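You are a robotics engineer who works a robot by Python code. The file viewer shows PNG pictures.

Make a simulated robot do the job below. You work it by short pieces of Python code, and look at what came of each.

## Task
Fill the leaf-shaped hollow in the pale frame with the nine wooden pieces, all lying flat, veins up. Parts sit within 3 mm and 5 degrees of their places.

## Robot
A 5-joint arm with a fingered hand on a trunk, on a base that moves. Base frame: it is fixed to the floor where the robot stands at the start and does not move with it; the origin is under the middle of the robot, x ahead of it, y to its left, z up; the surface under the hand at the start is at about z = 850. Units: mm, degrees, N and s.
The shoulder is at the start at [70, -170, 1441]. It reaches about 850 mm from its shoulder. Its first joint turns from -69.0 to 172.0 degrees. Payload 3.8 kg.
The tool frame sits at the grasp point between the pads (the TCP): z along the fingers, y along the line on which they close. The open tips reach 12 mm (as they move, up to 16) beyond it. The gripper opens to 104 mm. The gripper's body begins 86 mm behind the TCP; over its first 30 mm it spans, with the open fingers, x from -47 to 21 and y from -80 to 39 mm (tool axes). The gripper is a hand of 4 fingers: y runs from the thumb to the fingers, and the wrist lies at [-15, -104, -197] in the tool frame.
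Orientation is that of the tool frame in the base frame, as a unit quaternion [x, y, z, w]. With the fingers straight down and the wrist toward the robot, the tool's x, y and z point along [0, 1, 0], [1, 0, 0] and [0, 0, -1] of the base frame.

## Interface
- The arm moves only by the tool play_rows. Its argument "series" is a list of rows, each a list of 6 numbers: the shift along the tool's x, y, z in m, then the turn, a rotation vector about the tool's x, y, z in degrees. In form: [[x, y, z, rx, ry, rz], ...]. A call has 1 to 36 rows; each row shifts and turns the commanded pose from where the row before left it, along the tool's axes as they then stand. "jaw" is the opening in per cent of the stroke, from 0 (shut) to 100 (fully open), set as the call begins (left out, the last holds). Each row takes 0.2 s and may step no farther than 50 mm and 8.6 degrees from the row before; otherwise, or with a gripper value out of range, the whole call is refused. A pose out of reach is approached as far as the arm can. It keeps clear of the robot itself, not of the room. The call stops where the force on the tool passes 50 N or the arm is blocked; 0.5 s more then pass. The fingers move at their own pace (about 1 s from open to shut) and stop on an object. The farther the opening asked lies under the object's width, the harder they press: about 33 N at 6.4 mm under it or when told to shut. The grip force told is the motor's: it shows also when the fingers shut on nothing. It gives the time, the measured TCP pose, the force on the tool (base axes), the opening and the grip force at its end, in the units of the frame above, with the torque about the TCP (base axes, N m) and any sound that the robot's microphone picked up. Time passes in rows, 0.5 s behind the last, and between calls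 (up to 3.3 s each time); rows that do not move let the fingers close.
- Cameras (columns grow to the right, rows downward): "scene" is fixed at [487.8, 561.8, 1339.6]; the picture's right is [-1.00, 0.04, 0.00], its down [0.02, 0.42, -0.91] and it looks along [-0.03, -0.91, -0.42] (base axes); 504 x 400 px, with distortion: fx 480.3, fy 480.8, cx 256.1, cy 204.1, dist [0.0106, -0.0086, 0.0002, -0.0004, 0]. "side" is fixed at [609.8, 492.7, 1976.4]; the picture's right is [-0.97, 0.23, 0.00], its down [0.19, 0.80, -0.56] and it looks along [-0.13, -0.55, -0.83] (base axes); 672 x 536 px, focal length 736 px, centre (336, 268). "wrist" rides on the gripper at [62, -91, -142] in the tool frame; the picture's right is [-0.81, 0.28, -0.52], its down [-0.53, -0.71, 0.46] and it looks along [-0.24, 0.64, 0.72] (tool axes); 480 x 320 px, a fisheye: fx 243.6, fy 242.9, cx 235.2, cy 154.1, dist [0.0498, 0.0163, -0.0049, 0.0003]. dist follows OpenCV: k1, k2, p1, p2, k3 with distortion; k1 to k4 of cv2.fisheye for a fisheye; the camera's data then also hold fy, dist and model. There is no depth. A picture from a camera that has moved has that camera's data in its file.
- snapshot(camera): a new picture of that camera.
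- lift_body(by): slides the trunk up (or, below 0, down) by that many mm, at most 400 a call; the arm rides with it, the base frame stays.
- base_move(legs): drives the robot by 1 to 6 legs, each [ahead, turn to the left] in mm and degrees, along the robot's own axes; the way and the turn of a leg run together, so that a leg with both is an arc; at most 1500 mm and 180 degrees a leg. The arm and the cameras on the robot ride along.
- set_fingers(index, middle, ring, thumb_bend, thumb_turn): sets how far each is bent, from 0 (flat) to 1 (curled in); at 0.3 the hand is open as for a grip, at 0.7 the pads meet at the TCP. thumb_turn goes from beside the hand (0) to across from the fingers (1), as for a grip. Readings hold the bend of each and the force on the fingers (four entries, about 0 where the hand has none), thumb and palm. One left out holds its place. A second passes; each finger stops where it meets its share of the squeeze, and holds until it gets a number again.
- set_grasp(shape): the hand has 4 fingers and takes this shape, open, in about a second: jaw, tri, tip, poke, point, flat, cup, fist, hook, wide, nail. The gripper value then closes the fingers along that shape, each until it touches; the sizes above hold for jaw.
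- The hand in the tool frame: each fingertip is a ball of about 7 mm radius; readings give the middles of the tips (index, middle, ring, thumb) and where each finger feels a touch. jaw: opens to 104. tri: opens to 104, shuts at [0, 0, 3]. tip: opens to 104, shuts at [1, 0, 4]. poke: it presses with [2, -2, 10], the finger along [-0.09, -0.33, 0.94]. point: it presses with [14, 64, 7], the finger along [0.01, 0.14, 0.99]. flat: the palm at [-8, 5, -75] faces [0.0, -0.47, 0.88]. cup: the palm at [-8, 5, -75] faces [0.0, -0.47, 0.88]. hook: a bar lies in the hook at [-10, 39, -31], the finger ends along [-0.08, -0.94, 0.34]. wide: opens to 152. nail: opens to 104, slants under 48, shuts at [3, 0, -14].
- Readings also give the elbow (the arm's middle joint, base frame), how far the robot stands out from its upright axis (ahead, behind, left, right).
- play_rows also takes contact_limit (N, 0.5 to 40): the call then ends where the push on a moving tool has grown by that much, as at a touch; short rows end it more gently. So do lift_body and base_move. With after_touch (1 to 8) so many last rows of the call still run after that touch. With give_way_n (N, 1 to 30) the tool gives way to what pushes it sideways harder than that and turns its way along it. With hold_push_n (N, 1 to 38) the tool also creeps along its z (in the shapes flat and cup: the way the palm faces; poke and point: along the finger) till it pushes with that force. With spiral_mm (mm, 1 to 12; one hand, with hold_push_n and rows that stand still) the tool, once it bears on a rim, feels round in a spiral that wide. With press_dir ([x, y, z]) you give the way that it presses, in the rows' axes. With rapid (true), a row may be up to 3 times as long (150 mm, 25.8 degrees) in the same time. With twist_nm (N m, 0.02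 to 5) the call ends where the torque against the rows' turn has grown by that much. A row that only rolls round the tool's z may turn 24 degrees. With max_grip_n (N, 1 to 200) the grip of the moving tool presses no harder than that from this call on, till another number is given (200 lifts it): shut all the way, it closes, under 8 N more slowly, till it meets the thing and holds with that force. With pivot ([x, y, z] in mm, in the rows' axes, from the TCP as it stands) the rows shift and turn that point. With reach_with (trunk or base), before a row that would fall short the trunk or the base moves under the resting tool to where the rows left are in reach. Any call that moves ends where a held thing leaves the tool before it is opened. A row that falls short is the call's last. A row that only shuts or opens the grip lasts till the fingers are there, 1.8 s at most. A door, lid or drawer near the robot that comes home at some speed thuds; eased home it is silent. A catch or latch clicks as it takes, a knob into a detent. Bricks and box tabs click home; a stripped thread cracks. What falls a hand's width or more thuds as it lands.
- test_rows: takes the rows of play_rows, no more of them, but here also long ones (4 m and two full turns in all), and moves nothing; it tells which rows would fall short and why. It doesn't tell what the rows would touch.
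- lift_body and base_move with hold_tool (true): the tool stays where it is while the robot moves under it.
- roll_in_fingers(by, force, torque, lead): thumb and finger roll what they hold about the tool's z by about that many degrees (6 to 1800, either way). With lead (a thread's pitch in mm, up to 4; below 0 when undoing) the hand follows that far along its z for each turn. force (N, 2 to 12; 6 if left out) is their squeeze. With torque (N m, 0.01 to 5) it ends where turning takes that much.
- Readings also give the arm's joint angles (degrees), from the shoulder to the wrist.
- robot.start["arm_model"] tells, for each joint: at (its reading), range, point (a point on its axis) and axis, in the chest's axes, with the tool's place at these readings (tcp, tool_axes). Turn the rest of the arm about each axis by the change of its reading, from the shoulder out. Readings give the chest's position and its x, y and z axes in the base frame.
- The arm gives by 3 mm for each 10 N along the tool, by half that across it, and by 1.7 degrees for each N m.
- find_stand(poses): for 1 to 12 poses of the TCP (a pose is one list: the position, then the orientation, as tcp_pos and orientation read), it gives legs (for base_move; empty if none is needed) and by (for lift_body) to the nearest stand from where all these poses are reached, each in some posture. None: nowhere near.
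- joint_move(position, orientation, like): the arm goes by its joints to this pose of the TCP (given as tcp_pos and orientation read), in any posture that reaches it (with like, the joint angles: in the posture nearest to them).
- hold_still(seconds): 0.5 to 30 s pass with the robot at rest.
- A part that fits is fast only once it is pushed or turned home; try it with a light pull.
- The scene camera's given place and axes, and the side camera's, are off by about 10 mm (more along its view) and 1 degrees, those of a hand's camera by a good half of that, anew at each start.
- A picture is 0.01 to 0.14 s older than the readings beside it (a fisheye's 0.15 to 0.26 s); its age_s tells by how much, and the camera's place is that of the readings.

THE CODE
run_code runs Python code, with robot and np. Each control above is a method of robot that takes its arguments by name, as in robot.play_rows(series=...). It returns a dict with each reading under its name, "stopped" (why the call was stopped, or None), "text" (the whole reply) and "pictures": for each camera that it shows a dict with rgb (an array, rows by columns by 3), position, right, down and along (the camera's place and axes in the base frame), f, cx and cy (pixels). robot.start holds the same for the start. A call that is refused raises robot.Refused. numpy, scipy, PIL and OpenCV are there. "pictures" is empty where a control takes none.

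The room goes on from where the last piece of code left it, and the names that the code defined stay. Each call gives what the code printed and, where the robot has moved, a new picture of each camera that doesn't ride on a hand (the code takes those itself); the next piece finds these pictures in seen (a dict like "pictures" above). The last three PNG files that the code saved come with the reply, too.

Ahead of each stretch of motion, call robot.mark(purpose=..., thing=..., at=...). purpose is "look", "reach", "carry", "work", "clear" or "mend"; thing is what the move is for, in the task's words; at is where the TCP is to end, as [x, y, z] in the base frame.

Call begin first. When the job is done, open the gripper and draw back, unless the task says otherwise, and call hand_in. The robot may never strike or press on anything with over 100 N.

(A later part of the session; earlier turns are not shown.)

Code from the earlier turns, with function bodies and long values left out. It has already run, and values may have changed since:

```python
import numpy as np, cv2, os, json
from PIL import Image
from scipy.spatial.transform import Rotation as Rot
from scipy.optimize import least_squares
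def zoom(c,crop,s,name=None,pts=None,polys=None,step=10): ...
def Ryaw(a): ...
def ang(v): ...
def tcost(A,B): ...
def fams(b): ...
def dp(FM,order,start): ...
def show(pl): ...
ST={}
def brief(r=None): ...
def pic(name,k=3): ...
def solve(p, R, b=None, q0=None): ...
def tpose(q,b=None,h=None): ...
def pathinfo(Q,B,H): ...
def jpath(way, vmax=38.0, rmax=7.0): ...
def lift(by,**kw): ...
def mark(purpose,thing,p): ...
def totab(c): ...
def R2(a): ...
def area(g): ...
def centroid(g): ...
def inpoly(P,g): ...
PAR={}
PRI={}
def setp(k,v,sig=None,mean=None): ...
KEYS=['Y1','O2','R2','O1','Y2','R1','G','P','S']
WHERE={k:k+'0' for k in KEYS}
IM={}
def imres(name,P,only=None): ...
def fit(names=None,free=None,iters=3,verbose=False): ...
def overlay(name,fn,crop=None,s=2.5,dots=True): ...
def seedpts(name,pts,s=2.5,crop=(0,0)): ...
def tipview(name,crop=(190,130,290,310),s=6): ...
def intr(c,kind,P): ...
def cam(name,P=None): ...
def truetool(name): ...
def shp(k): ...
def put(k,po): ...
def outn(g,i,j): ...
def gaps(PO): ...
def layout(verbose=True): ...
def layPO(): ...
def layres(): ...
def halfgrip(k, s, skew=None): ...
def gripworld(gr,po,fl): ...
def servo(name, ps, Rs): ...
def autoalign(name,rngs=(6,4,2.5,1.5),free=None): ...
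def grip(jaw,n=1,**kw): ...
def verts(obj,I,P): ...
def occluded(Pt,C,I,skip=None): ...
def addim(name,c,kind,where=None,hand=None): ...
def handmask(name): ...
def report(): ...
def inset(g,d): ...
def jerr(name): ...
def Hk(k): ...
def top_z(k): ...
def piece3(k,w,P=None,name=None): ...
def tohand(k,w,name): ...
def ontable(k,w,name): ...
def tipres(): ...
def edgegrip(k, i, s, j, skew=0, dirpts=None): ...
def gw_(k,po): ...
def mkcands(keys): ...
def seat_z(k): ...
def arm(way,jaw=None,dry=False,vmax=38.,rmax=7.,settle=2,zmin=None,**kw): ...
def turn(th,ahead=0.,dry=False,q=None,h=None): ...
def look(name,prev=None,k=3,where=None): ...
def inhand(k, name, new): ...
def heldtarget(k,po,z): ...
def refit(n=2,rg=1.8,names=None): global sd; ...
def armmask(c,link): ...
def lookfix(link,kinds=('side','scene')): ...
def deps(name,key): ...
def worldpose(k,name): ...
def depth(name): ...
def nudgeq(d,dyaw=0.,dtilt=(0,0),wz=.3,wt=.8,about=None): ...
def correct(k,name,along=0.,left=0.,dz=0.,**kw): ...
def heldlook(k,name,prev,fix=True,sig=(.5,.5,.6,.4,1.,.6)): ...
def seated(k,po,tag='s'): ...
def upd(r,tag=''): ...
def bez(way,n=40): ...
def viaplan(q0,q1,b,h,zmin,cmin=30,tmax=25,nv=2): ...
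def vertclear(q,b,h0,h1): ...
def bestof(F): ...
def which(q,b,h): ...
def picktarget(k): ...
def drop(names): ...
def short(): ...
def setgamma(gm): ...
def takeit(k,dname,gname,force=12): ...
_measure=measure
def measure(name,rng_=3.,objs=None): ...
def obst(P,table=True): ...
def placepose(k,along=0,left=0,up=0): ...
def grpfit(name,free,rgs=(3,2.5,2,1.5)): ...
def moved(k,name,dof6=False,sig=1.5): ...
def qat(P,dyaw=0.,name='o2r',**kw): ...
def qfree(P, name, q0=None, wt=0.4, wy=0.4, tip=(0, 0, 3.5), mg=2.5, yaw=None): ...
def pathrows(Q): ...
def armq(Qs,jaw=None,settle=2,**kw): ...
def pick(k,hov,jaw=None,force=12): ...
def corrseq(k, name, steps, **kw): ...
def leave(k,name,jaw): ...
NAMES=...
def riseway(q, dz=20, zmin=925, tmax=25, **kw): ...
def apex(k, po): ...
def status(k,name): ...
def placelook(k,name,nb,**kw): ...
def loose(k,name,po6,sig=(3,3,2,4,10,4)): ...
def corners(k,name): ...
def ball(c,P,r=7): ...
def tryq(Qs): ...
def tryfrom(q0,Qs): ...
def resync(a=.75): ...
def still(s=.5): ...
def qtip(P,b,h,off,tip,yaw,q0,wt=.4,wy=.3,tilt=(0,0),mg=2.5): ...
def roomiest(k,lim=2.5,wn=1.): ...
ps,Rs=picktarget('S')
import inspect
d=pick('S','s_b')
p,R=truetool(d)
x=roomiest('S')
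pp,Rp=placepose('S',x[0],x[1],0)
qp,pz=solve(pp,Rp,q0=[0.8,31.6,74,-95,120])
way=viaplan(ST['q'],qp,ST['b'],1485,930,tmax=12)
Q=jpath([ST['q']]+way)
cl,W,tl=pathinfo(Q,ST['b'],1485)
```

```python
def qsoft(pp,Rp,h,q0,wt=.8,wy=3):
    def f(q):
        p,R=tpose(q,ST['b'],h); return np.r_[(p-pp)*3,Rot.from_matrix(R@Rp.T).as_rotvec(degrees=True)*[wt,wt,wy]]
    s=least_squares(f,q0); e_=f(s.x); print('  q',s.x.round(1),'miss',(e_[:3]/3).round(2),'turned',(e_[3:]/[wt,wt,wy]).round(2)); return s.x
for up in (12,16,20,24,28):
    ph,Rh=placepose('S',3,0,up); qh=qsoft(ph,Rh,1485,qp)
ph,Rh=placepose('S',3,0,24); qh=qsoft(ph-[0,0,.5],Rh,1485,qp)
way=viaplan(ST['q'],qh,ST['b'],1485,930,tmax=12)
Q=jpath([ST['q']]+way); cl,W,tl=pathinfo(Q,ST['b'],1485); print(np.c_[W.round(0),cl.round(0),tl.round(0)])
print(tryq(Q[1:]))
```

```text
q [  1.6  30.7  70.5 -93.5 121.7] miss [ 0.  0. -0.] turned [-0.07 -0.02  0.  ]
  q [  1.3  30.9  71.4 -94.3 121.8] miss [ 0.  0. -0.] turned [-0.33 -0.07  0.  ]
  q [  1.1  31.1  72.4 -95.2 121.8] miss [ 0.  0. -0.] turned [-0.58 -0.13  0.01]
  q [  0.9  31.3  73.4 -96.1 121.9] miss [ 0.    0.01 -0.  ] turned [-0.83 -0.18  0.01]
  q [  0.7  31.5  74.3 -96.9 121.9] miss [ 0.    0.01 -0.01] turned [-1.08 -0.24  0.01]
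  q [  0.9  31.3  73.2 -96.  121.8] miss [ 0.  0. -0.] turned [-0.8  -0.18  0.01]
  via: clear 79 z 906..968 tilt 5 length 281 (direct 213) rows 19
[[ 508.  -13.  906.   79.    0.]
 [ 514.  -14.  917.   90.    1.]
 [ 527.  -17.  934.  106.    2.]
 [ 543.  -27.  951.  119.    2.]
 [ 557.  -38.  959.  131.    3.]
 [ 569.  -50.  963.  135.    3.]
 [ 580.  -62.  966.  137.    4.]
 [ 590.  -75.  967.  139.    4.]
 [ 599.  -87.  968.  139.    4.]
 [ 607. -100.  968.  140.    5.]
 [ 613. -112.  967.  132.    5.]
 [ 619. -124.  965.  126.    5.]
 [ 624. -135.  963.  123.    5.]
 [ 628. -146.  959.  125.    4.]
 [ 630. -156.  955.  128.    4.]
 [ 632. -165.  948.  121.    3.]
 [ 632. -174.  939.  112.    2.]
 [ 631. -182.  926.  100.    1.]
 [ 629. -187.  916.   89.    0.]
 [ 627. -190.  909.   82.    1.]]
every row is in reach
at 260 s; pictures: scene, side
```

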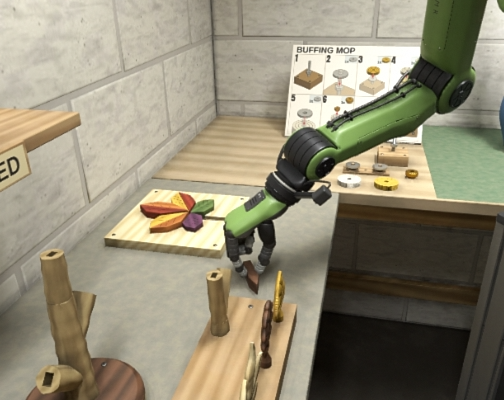

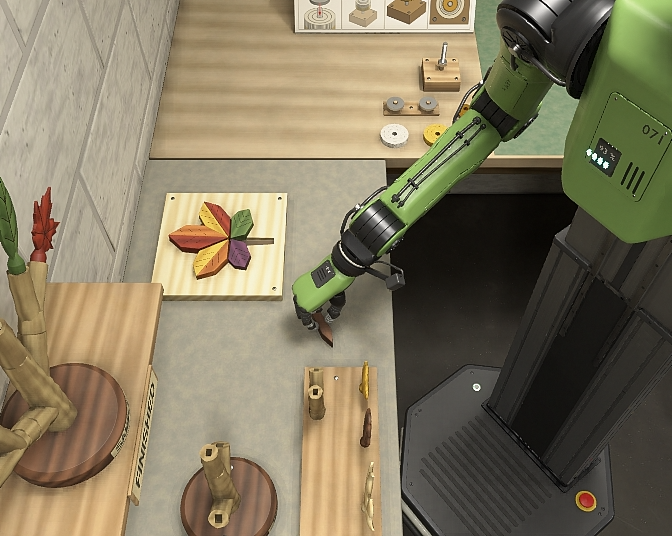

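```python
mark('carry',NAMES['S'],pp)
lift(1485-ST['h'])
arm(way,settle=2)
placelook('S','s_h',['G','P'])
corners('S','s_h')
overlay('s_h','a.png',crop=(120,60,380,300),s=4.2)
overlay('s_h_side','b.png',crop=(150,170,330,310),s=5)
```

```text
t 261.5 stop None | tcp(t) [508.4 -12.4 905. ] yaw 22.07 tilt [-0.17  0.15] | q [-26.5  20.2 106.4 -45.3  31. ] h 1484.6 b [72.38  3.65 38.29] | F [-0.2, 0.4, 0.5] gap 10.5 grip 12.0
arm: 19 rows, clearance 79, tcp z 906..967, tilt max 5, end [ 627.4 -189.7  908.9]
t 266.0 stop None | tcp(t) [ 626.9 -189.   909.9] yaw -90.17 tilt [-0.53  0.41] | q [  0.6  31.3  74.1 -96.5 122. ] h 1484.6 b [72.54  3.76 38.28] | F [0.6, -0.8, 0.8] gap 10.6 grip 11.7
   q err [-0.34  0.03  0.86 -0.53  0.15]
s_h n 522 med px 0.18 e [-0.95 -0.94 -0.36  0.28  0.06  0.04]
in hand [ -2.87   3.2  -91.38  -0.16   0.31   2.2 ] sd [0.23 0.41 0.4  0.29 0.78 0.47]
S off place: along 3.34 left 0.14 turn -3.42 | underside over rim [17.9 16.9 14.6 14.4 16.7]
   wall {1: [-0.3, 2.6], 2: [-3.0, -2.2], 3: [-1.2, 1.8]} neighbours {('G', 'S'): [0.7, 1.1], ('P', 'S'): [4.3, 3.1]}
--
G off place: along -0.20 left 0.72 turn -2.21 | underside over rim [-7.7 -7.7 -7.7 -7.7 -7.7 -7.7]
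   wall {1: [2.2, 0.4], 2: [2.0, 0.1], 3: [1.1, 0.3], 4: [0.5, -0.3]} neighbours {('R1', 'G'): [1.6, 2.0]}
P off place: along -0.93 left -0.05 turn -0.15 | underside over rim [-7.7 -7.7 -7.7 -7.7 -7.7 -7.7]
   wall {1: [1.0, 1.0], 2: [1.2, 1.5], 3: [1.3, 1.3], 4: [1.0, 1.0]} neighbours {('O2', 'P'): [3.6, 2.3]}
S off place: along 2.36 left 0.42 turn -4.11 | underside over rim [18.  16.9 14.5 14.3 16.7]
   wall {1: [-0.7, 2.8], 2: [-2.1, -1.1], 3: [-1.3, 2.3]} neighbours {('G', 'S'): [-0.3, 0.5], ('P', 'S'): [4.4, 2.6]}
S top (along,left,z) [[3.3, 3.2, 40.0], [3.8, 1.4, 38.9], [3.5, -2.3, 36.5], [2.5, -2.3, 36.3], [2.5, 1.4, 38.7]] 
   bottom [[2.3, 3.5, 18.0], [2.8, 1.7, 16.9], [2.5, -2.0, 14.5], [1.5, -2.0, 14.3], [1.5, 1.7, 16.7]]
at 266 s; pictures: scene, side, a.png, b.png
```

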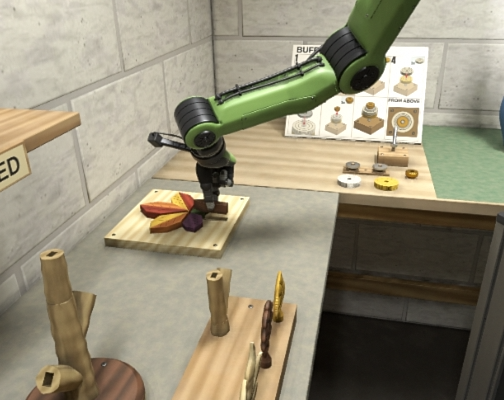

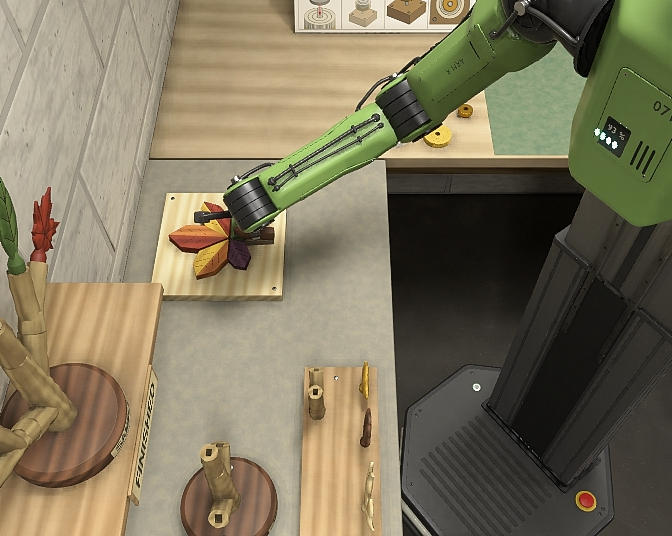

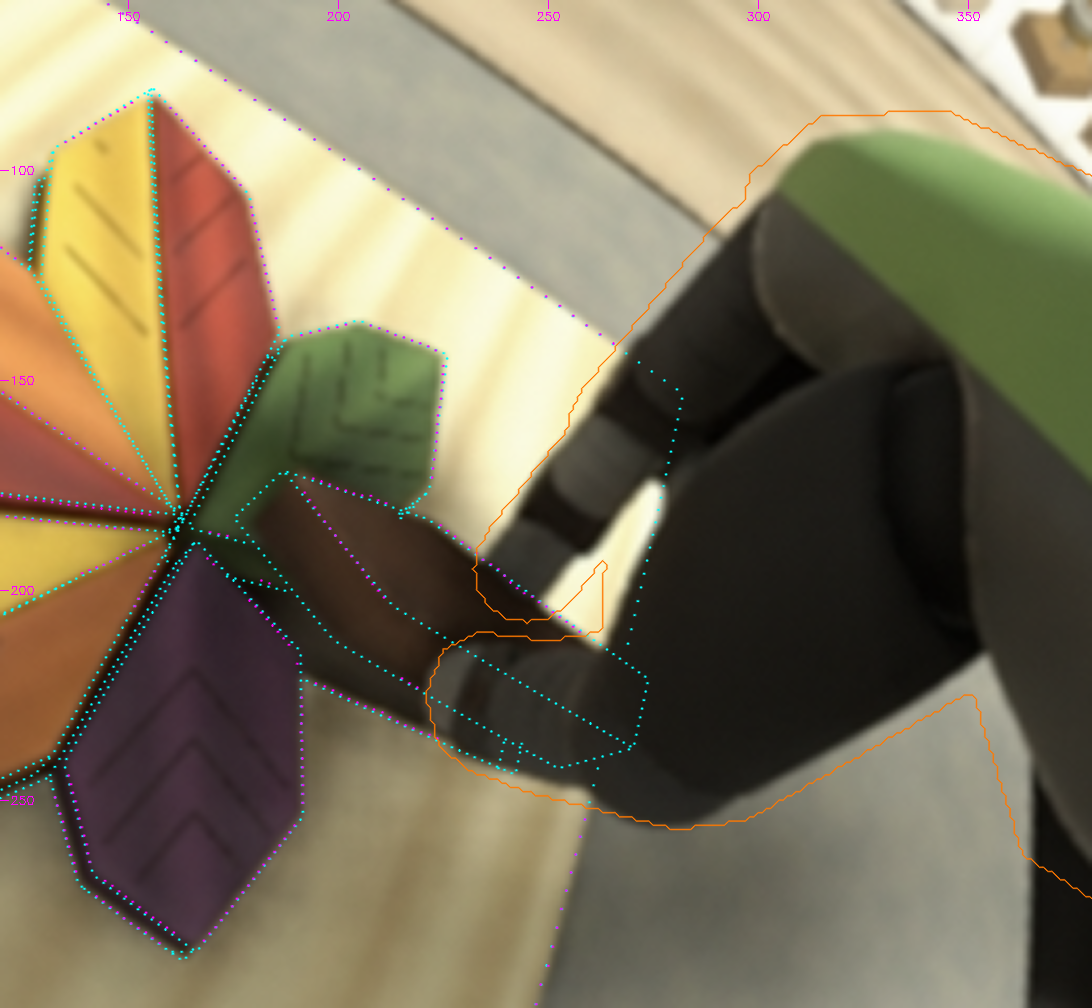

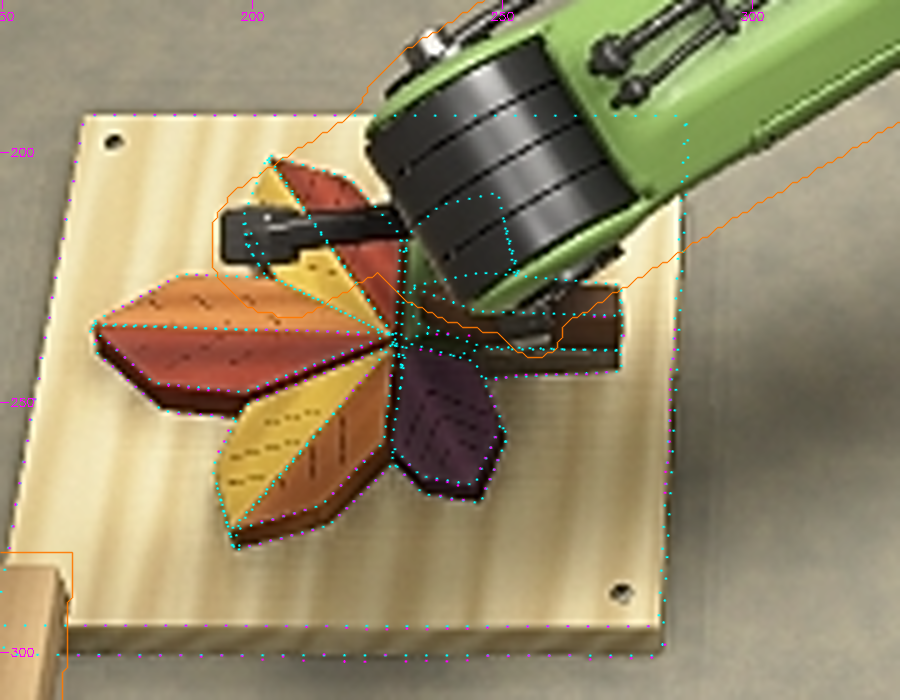

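```python
def bright(fn,g=.55,m=330):
    a=np.array(Image.open(fn)).astype(float); Image.fromarray(np.clip((a/255.)**g*m,0,255).astype(np.uint8)).save(fn)
overlay('s_h','a.png',crop=(155,155,285,255),s=8); bright('a.png')
zoom(IM['s_h']['c'],(155,155,285,255),8,'b.png',step=20); bright('b.png',.5,420)
overlay('s_h_scene','c.png',crop=(165,185,245,240),s=12); bright('c.png',.7,290)
print({k:len(v) for k,v in imres('s_h',PAR).items()})
```

```text
{'frame': 106, 'R1': 27, 'leaf': 51, 'R2': 86, 'G': 34, 'O1': 37, 'S': 50, 'O2': 17, 'Y1': 67, 'P': 64, 'Y2': 10}
at 266 s; pictures: a.png, b.png, c.png
```

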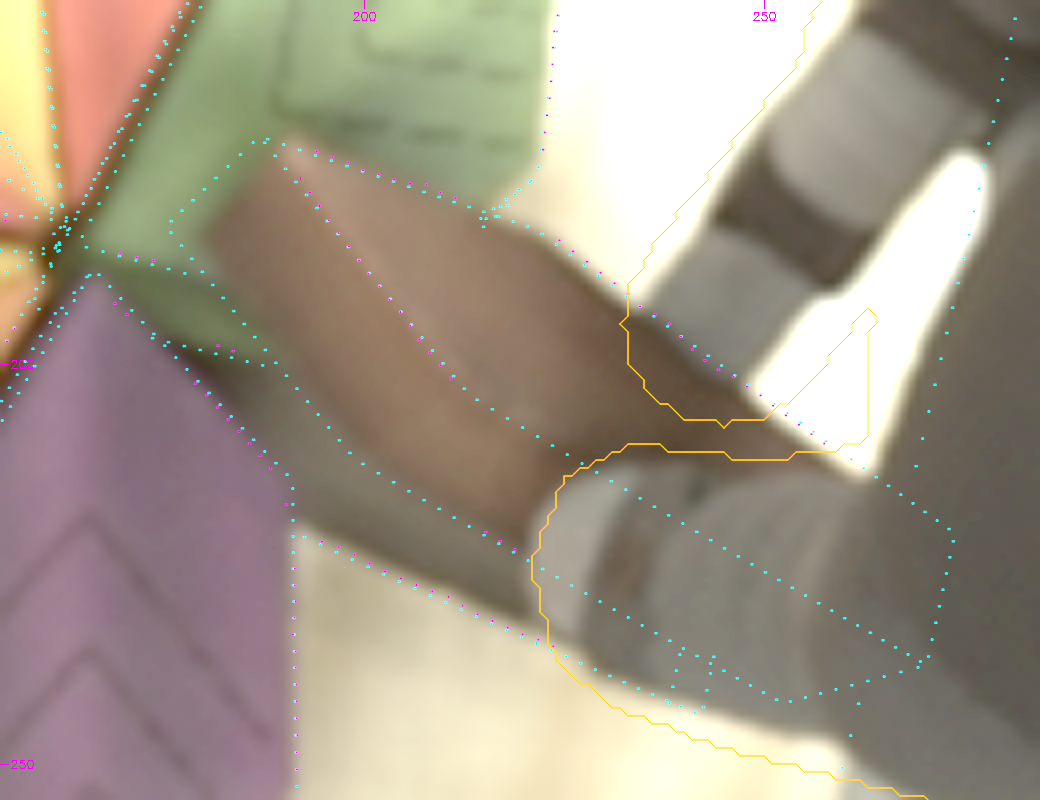

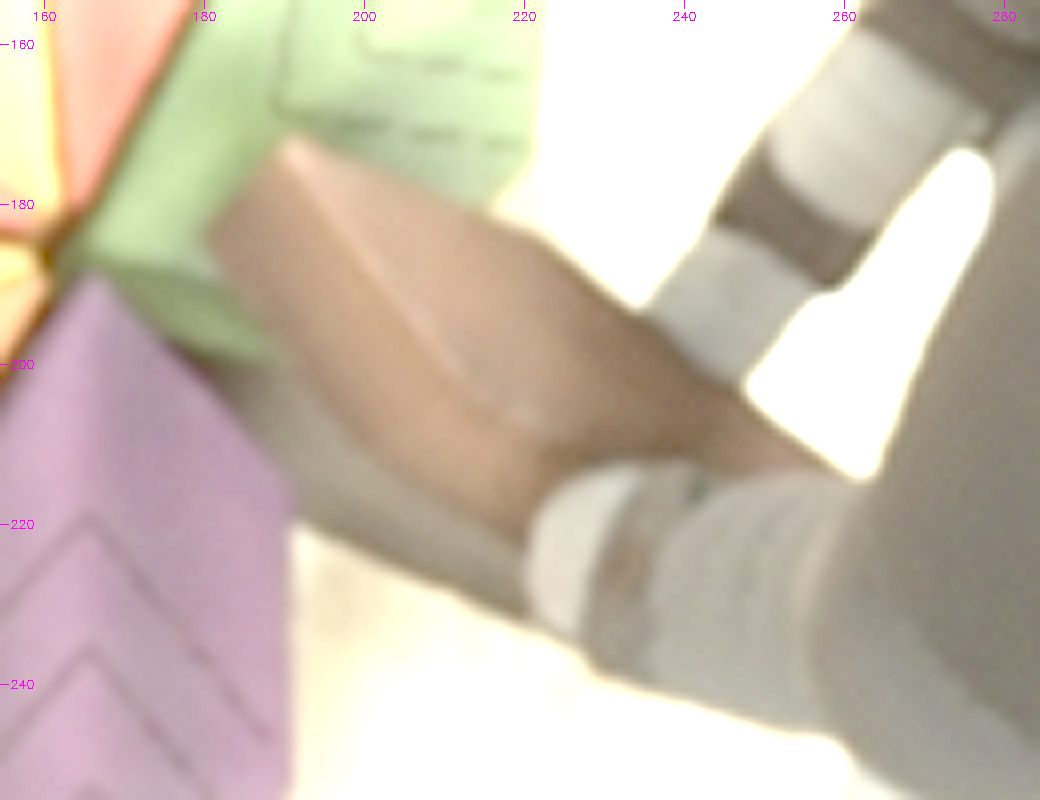

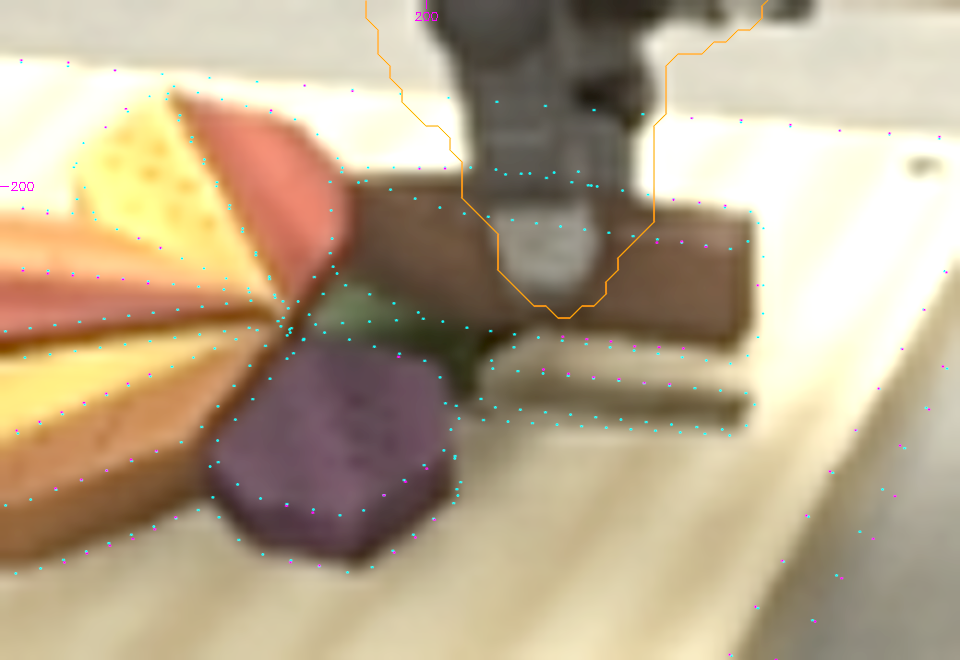

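```python
src=inspect.getsource(_measure).replace('def measure(','def _measure_dim(').replace('ok=(sc.max(1)>0)&(g1>4.5)','ok=(sc.max(1)>0)&(g1>(1.6 if obj=="S" else 4.5))').replace("min(1,g1[x]/14)*(.4 if ty in 'bv' else 1)","(min(1,g1[x]/5)*(.7 if ty in 'bv' else 1) if obj=='S' else min(1,g1[x]/14)*(.4 if ty in 'bv' else 1))")
exec(src)
_measure_old=_measure
def measure_dim(name,rng_=3.,objs=None):
    global _measure
    _measure=_measure_dim if IM[name]['kind']=='wrist' else _measure_old
    try: measure(name,rng_,objs)
    finally: _measure=_measure_old
def sfit(name,free,rgs=(3,2.5,2,1.5,1.5)):
    grp=[n for n in IM if n==name or IM[n].get('link')==name]
    for rg in rgs:
        for n in grp: measure_dim(n,rg)
        s_=fit(grp,['e_'+name]+free)
    return s_
w='po_'+WHERE['S']; PRI[w]=(PAR[w].copy(),np.array([1.5,1.5,3,1,4,4]))
s_=sfit('s_h',[w]); print(PAR[w],s_[w]); status('S','s_h'); corners('S','s_h')
for n in('s_h','s_h_side','s_h_scene'):
    r=imres(n,PAR); o=IM[n]['obs'].get('S')
    if o is None: continue
    for key in sorted(set(zip(o[0],o[1]))):
        m=(o[0]==key[0])&(o[1]==key[1]); print(n,key,m.sum(),(r['S'][m]*.35/o[5][m]).round(1))
overlay('s_h','a.png',crop=(155,155,285,255),s=8); bright('a.png')
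overlay('s_h_scene','b.png',crop=(165,185,245,240),s=12); bright('b.png',.7,290)
overlay('s_h_side','c.png',crop=(215,205,295,265),s=12); bright('c.png',.7,290)
```

```text
[ -3.02   4.12 -94.06  -0.04   2.33   0.65] [0.28 0.18 0.52 0.39 0.44 0.82]
S off place: along 2.85 left 0.54 turn -6.13 | underside over rim [16.9 16.9 15.9 15.3 16.1]
   wall {1: [-1.5, 3.9], 2: [-2.6, -1.1], 3: [-2.4, 3.0]} neighbours {('G', 'S'): [-1.7, 0.1], ('P', 'S'): [6.1, 3.3]}
S top (along,left,z) [[3.3, 4.3, 38.9], [4.1, 1.6, 38.9], [3.6, -3.9, 37.9], [2.1, -3.9, 37.3], [2.2, 1.6, 38.1]] 
   bottom [[3.1, 5.3, 16.9], [3.8, 2.6, 16.9], [3.3, -2.9, 15.9], [1.8, -2.9, 15.3], [1.9, 2.6, 16.1]]
s_h (np.int64(0), np.int64(1)) 10 [ 0.1  0.1  0.1  0.4  0.2  0.2  0.2 -0.5 -0.2 -0.2]
s_h (np.int64(1), np.int64(2)) 21 [-0.4 -0.4 -0.4 -0.3 -0.3 -0.3  0.1 -0.2 -0.4 -0.   0.4  0.6  0.5  0.2  0.  -0.1  0.   0.  -0.  -0.   0. ]
s_h (np.int64(3), np.int64(4)) 6 [ 1.6  1.1  0.5  0.3 -0.1  0.2]
s_h (np.int64(4), np.int64(0)) 16 [-0.1 -0.2 -0.2 -0.2  0.  -0.1 -0.1 -0.1 -0.1 -0.1  0.  -0.1  0.   0.2  0.3  0.4]
s_h (np.int64(8), np.int64(9)) 10 [-0.  -0.  -0.  -0.2 -0.4 -0.5 -0.3 -0.4 -0.3 -0.3]
s_h (np.int64(9), np.int64(5)) 10 [ 0.1  0.  -0.3 -0.1 -0.4 -0.4  0.5  0.3  0.2  0.2]
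s_h_side (np.int64(3), np.int64(4)) 3 [ 0.1  0.1 -0.1]
s_h_side (np.int64(7), np.int64(8)) 1 [-0.1]
s_h_side (np.int64(8), np.int64(9)) 5 [ 0.1  0.1  0.2  0.1 -0. ]
s_h_side (np.int64(9), np.int64(5)) 3 [ 0.7  1.3 -0.3]
s_h_scene (np.int64(0), np.int64(1)) 2 [0. 0.]
s_h_scene (np.int64(1), np.int64(2)) 3 [0.2 0.1 0. ]
s_h_scene (np.int64(2), np.int64(7)) 1 [0.5]
s_h_scene (np.int64(3), np.int64(4)) 3 [-0.   0.1 -0.3]
s_h_scene (np.int64(8), np.int64(9)) 5 [0.6 0.4 0.3 0.4 0.3]
at 266 s; pictures: a.png, b.png, c.png
```

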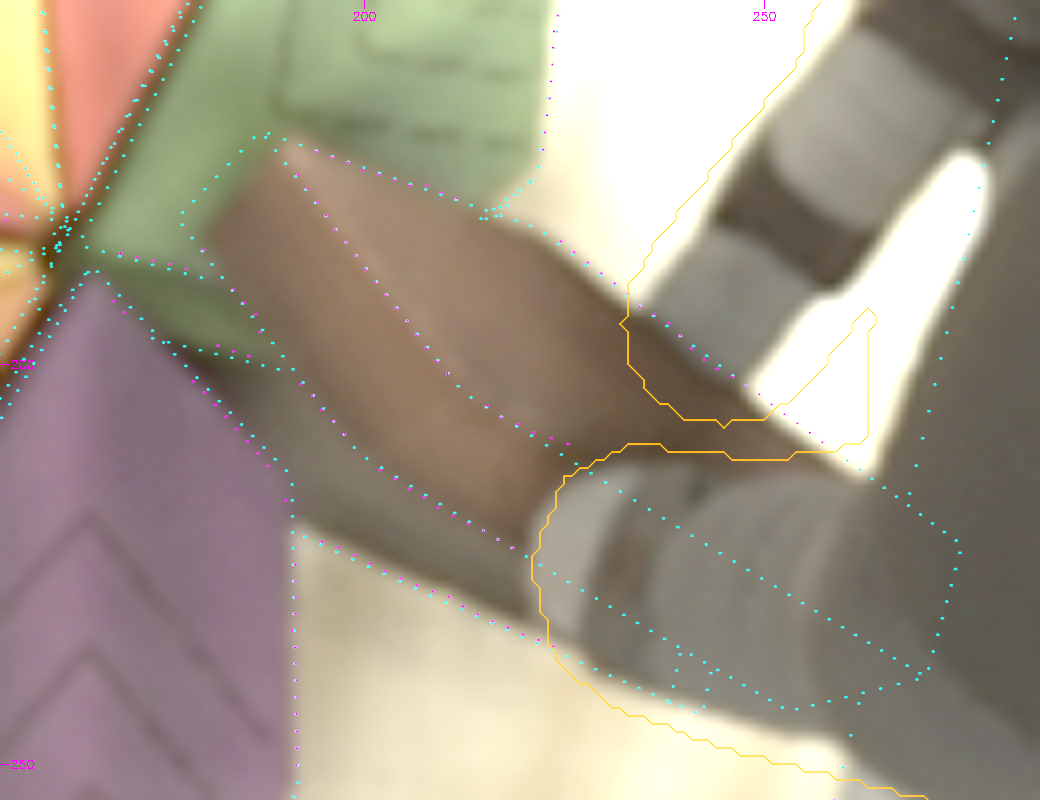

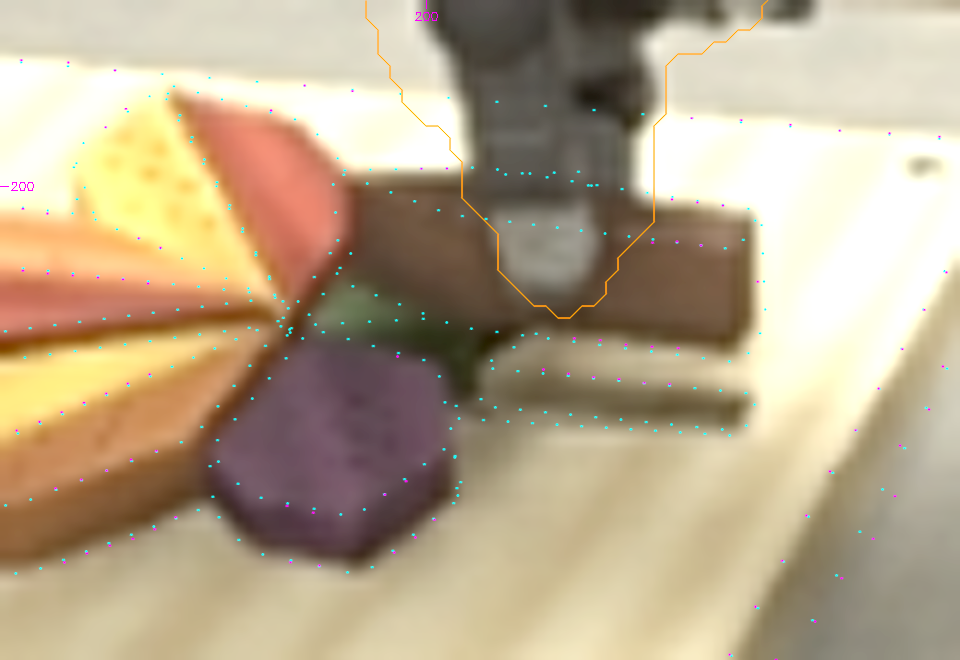

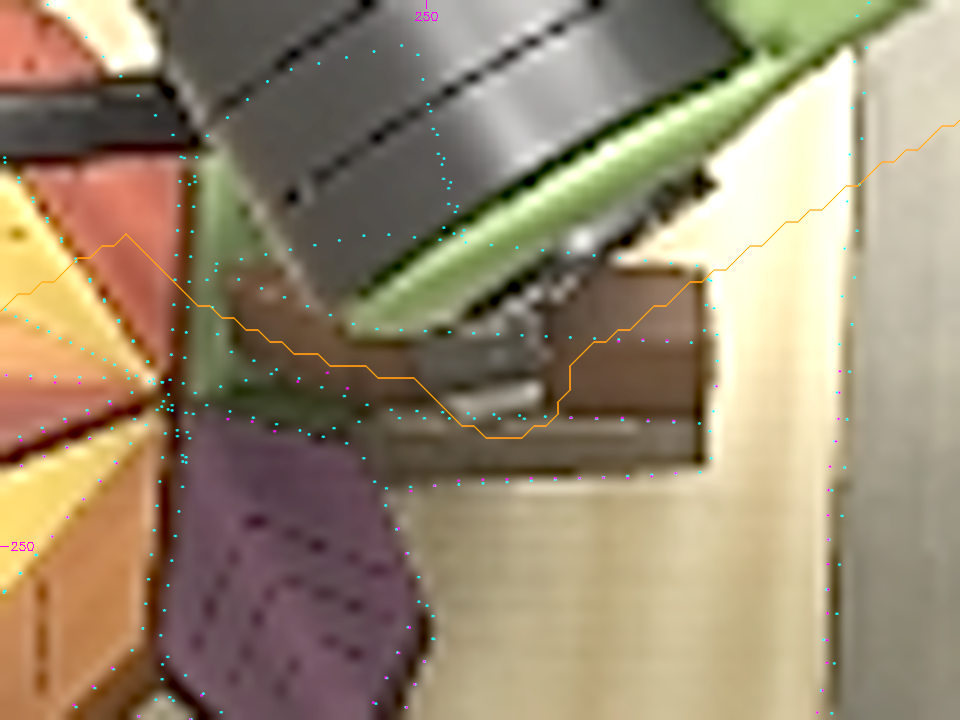

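```python
w_=[ 'po_'+WHERE[j] for j in ('G','P','S')]
s_=sfit('s_h',w_,(2,1.5)); 
for j in 'GPS': status(j,'s_h')
x=roomiest('S')
pp,Rp=placepose('S',x[0],x[1],0); print(pp,ang(Rp[:,1]),Rot.from_matrix(Rp@Ryaw(ang(Rp[:,1])).T).as_rotvec(degrees=True))
resync()
ph,Rh=placepose('S',3,0,10.5)
q_,by=servo('s_h',ph,Rh)
print(q_)
qc=correct('S','s_h',along=3,left=0,dz=-4,wz=1)
```

```text
G off place: along -0.13 left 0.83 turn -2.45 | underside over rim [-7.7 -7.7 -7.7 -7.7 -7.7 -7.7]
   wall {1: [2.4, 0.5], 2: [2.1, 0.1], 3: [1.0, 0.2], 4: [0.4, -0.4]} neighbours {('R1', 'G'): [1.4, 2.0]}
P off place: along -0.99 left -0.02 turn -0.16 | underside over rim [-7.7 -7.7 -7.7 -7.7 -7.7 -7.7]
   wall {1: [1.0, 1.0], 2: [1.2, 1.5], 3: [1.3, 1.4], 4: [1.0, 1.1]} neighbours {('O2', 'P'): [3.6, 2.3]}
S off place: along 2.79 left 0.58 turn -6.02 | underside over rim [17.  16.9 15.8 15.2 16.1]
   wall {1: [-1.5, 3.7], 2: [-2.6, -1.1], 3: [-2.3, 3.1]} neighbours {('G', 'S'): [-1.5, 0.1], ('P', 'S'): [6.0, 3.3]}
S roomiest [-0.29  0.25 -0.51] gaps [0.6 0.9 0.8 0.9 0.8 1.2 1.8 0.9 0.7 0.6]
[ 630.   -190.52  885.58] -84.0929057609308 [2.26 0.84 0.01]
resync [  0.69  31.29  73.88 -96.37 121.96]
servo: shift [  0.38  -0.59 -13.37] turn [2.54 1.05 6.04] dq [-0.31 -0.97 -5.01  9.   -4.94] arm dz -29.9 trunk 16.6
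[  0.37  30.32  68.87 -87.36 117.03]
nudge [ 0.11 -0.14 -4.02] [1.   0.23 6.01] dq [-2.25  0.46  1.9   3.54 -3.96]
at 266 s; pictures: none, as the robot has not moved
```

```python
Qs=corrseq('S','s_h',[(4.5,.25,-2),(4.5,.25,-5),(4.5,.25,-9),(4.5,.25,-12.5)])
print(tryq(Qs))
armq(Qs,settle=2,contact_limit=2)
def slook(name,nb=('G','P')):
    heldlook('S',name,None,sig=(1,1,2,.6,2,2)); fs=[moved(j,name,sig=.7) for j in nb]; s_=sfit(name,fs+['po_'+WHERE['S']],(2.5,2,1.5)); print('--',PAR['po_'+WHERE['S']],s_['po_'+WHERE['S']])
    for j in list(nb)+['S']: status(j,name)
    corners('S',name)
    overlay(name,'a.png',crop=(155,145,285,255),s=8); bright('a.png')
    overlay(name+'_scene','b.png',crop=(165,185,245,240),s=12); bright('b.png',.7,290)
    overlay(name+'_side','c.png',crop=(215,205,295,265),s=12); bright('c.png',.7,290)
slook('s_i')
```

```text
nudge [-1.4  -0.39 -2.02] [0.83 0.19 6.01] dq [-2.64  0.57  2.71  3.   -3.78]
nudge [-1.38 -0.44 -5.02] [1.01 0.24 6.01] dq [-2.48  0.4   2.01  3.63 -3.83]
nudge [-1.36 -0.51 -9.03] [1.27 0.3  6.01] dq [-2.26  0.18  1.05  4.49 -3.9 ]
nudge [ -1.35  -0.57 -12.54] [1.49 0.35 6.01] dq [-2.06 -0.01  0.2   5.24 -3.97]
every row is in reach
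armq: 6 rows, clearance 70
t 267.3 stop None | tcp(t) [ 626.5 -190.5  896.7] yaw -83.95 tilt [0.92 0.05] | q [ -1.4  31.4  74.2 -91.1 117.8] h 1484.6 b [72.64  3.84 38.28] | F [0.1, 1.2, -0.1] gap 10.6 grip 12.6
   mean force [-0.13, 0.03, -0.1] touch [[0.8, 5.7, 4.8], None, None, [1.0, -10.7, 3.0]]
s_i n 600 med px 0.16 e [-0.56 -0.24  0.09  0.22  0.11  0.07]
in hand [ -2.63   3.43 -92.08  -0.65   3.15   1.32] sd [0.25 0.22 0.55 0.33 0.81 0.8 ]
S off place: along 4.09 left 1.29 turn 2.18 | underside over rim [4.5 4.3 3.  2.5 3.6]
   wall {1: [0.2, -1.9], 2: [-3.4, -3.9], 3: [3.3, 1.3]} neighbours {('G', 'S'): [4.0, 1.8], ('P', 'S'): [1.3, 2.5]}
-- [ -2.5    3.44 -92.1   -0.8    3.04   1.16] [0.23 0.19 0.54 0.31 0.47 0.79]
G off place: along -0.41 left 0.40 turn -1.73 | underside over rim [-7.7 -7.7 -7.7 -7.7 -7.7 -7.7]
   wall {1: [1.7, 0.2], 2: [1.9, 0.2], 3: [1.2, 0.6], 4: [0.7, 0.1]} neighbours {('R1', 'G'): [2.1, 2.1]}
P off place: along -0.99 left 0.06 turn -0.02 | underside over rim [-7.7 -7.7 -7.7 -7.7 -7.7 -7.7]
   wall {1: [1.0, 0.9], 2: [1.2, 1.4], 3: [1.4, 1.4], 4: [1.2, 1.1]} neighbours {('O2', 'P'): [3.6, 2.4]}
S off place: along 4.18 left 1.41 turn 2.16 | underside over rim [4.3 4.  2.9 2.5 3.4]
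   wall {1: [0.1, -2.0], 2: [-3.5, -4.0], 3: [3.4, 1.4]} neighbours {('G', 'S'): [3.1, 1.3], ('P', 'S'): [1.5, 2.6]}
S top (along,left,z) [[4.6, -0.7, 26.3], [4.2, 0.2, 26.0], [4.2, 2.2, 24.9], [4.8, 2.2, 24.5], [4.9, 0.3, 25.5]] 
   bottom [[4.1, -0.0, 4.3], [3.8, 0.9, 4.0], [3.8, 2.9, 2.9], [4.3, 2.9, 2.5], [4.4, 1.0, 3.4]]
at 267 s; pictures: scene, side, a.png, b.png, c.png
```

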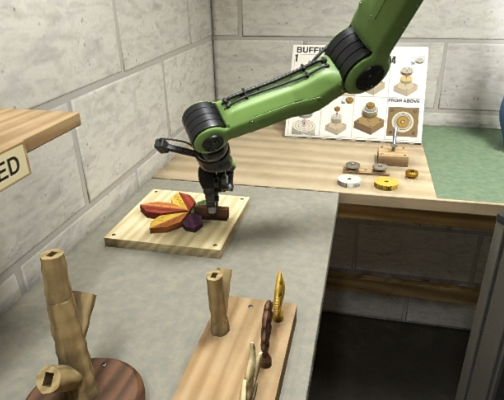

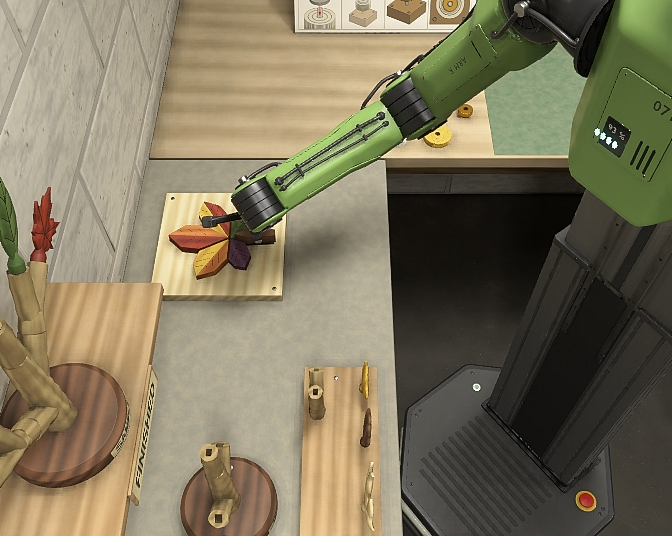

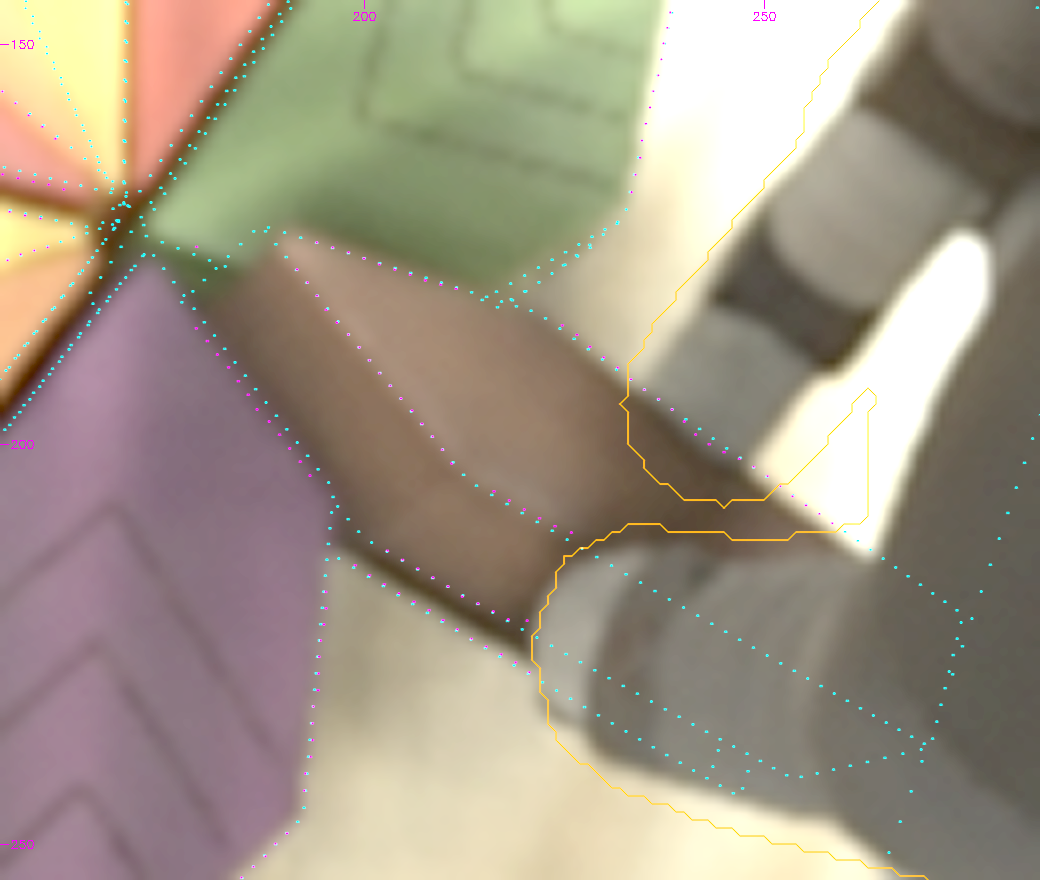

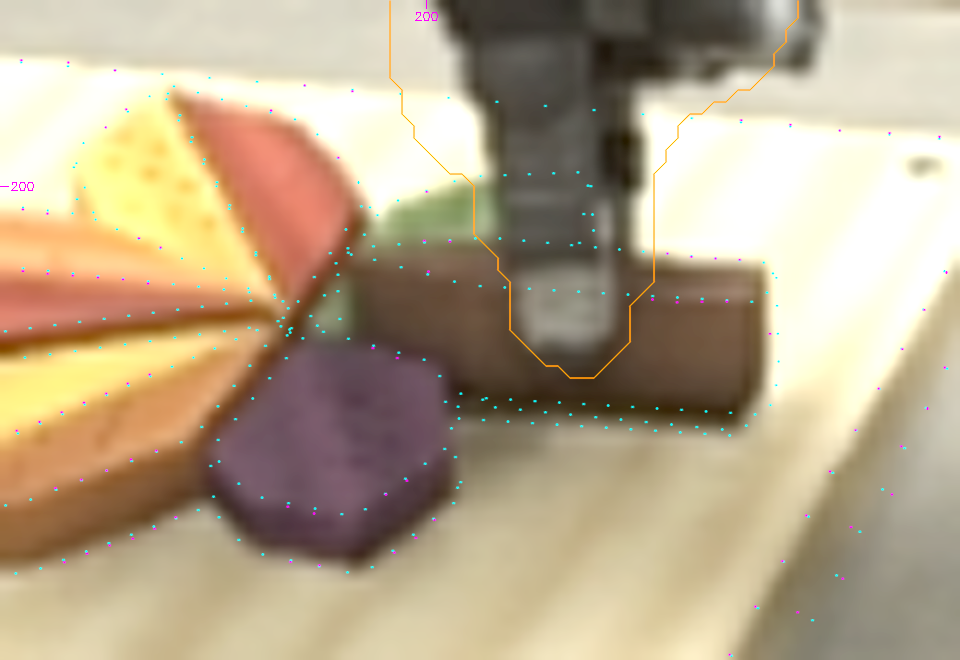

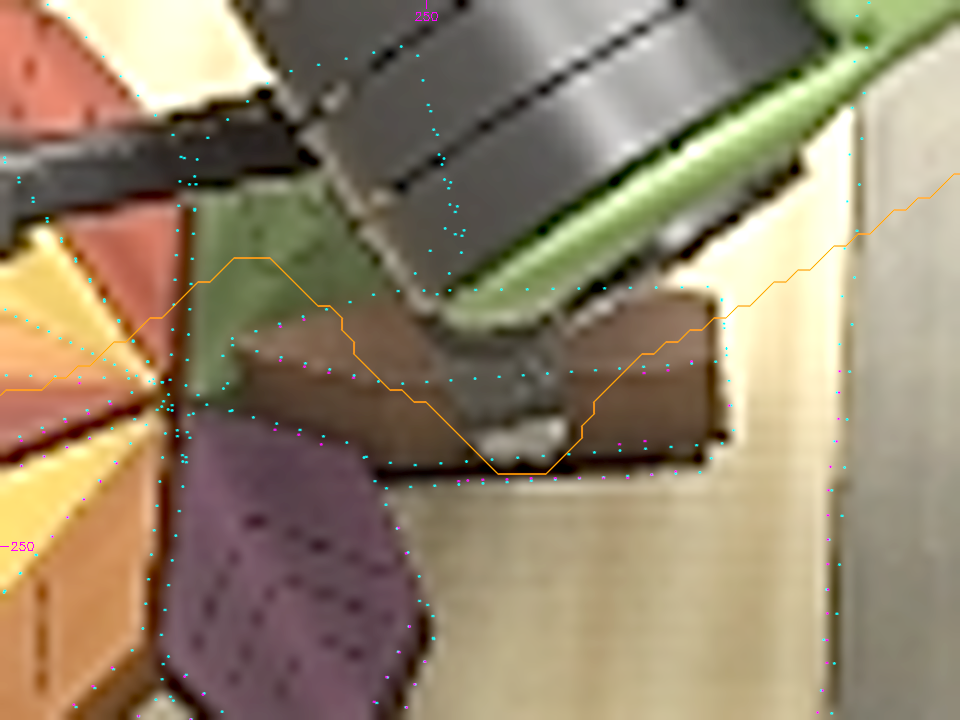

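```python
Qs=corrseq('S','s_i',[(1.8,.0,-.5),(-.4,.0,-1.0)])
print(tryq(Qs))
armq(Qs,settle=2,contact_limit=2)
slook('s_j')
```

```text
nudge [ 2.24  1.64 -0.5 ] [-0.05 -0.02 -2.16] dq [ 1.4  -0.34 -1.61 -0.73  1.17]
nudge [ 4.44  1.69 -1.  ] [ 0.02  0.01 -2.16] dq [ 1.84 -0.34 -2.27 -0.41  0.95]
every row is in reach
armq: 4 rows, clearance 69
t 268.5 stop None | tcp(t) [ 629.4 -189.6  895.4] yaw -86.13 tilt [1.04 0.02] | q [  0.5  31.   71.8 -91.5 118.9] h 1484.6 b [72.7   3.86 38.27] | F [0.9, -0.1, -1.0] gap 9.8 grip 11.6
   mean force [-0.36, -0.67, -0.05] touch [[1.3, 5.9, 4.7], None, None, [0.1, -10.2, 3.7]]
s_j n 518 med px 0.19 e [ 0.2  -0.77  0.06  0.2   0.08  0.14]
in hand [ -2.58   2.57 -90.07  -0.81   3.76  -1.26] sd [0.25 0.22 0.57 0.36 1.   0.92]
S off place: along 0.97 left 0.88 turn 1.84 | underside over rim [0.8 1.7 2.8 2.2 1. ]
   wall {1: [0.6, -1.2], 2: [-0.3, -0.7], 3: [2.8, 1.1]} neighbours {('G', 'S'): [2.5, 0.8], ('P', 'S'): [0.1, 1.1]}
-- [ -2.45   2.66 -90.05  -0.9    2.9   -1.42] [0.23 0.21 0.57 0.35 0.81 0.9 ]
G off place: along -0.32 left 0.42 turn -0.96 | underside over rim [-7.7 -7.7 -7.7 -7.7 -7.7 -7.7]
   wall {1: [1.4, 0.3], 2: [1.7, 0.6], 3: [0.8, 0.5], 4: [0.4, 0.0]} neighbours {('R1', 'G'): [2.6, 2.0]}
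P off place: along -0.26 left -0.15 turn 1.76 | underside over rim [-7.7 -7.7 -7.7 -7.7 -7.7 -7.7]
   wall {1: [1.8, 0.7], 2: [1.0, 0.3], 3: [1.3, 0.7], 4: [1.2, 0.7]} neighbours {('O2', 'P'): [2.7, 2.9]}
S off place: along 0.91 left 0.57 turn 1.80 | underside over rim [0.6 1.5 2.8 2.4 1. ]
   wall {1: [0.9, -0.8], 2: [-0.2, -0.6], 3: [2.5, 0.8]} neighbours {('G', 'S'): [2.5, 1.2], ('P', 'S'): [1.3, 1.4]}
S top (along,left,z) [[0.5, -1.2, 22.7], [0.2, -0.5, 23.6], [0.2, 1.1, 24.8], [0.7, 1.2, 24.4], [0.8, -0.4, 23.1]] 
   bottom [[1.1, -0.6, 0.6], [0.8, 0.2, 1.5], [0.8, 1.8, 2.8], [1.2, 1.8, 2.4], [1.3, 0.2, 1.0]]
at 269 s; pictures: scene, side, a.png, b.png, c.png
```

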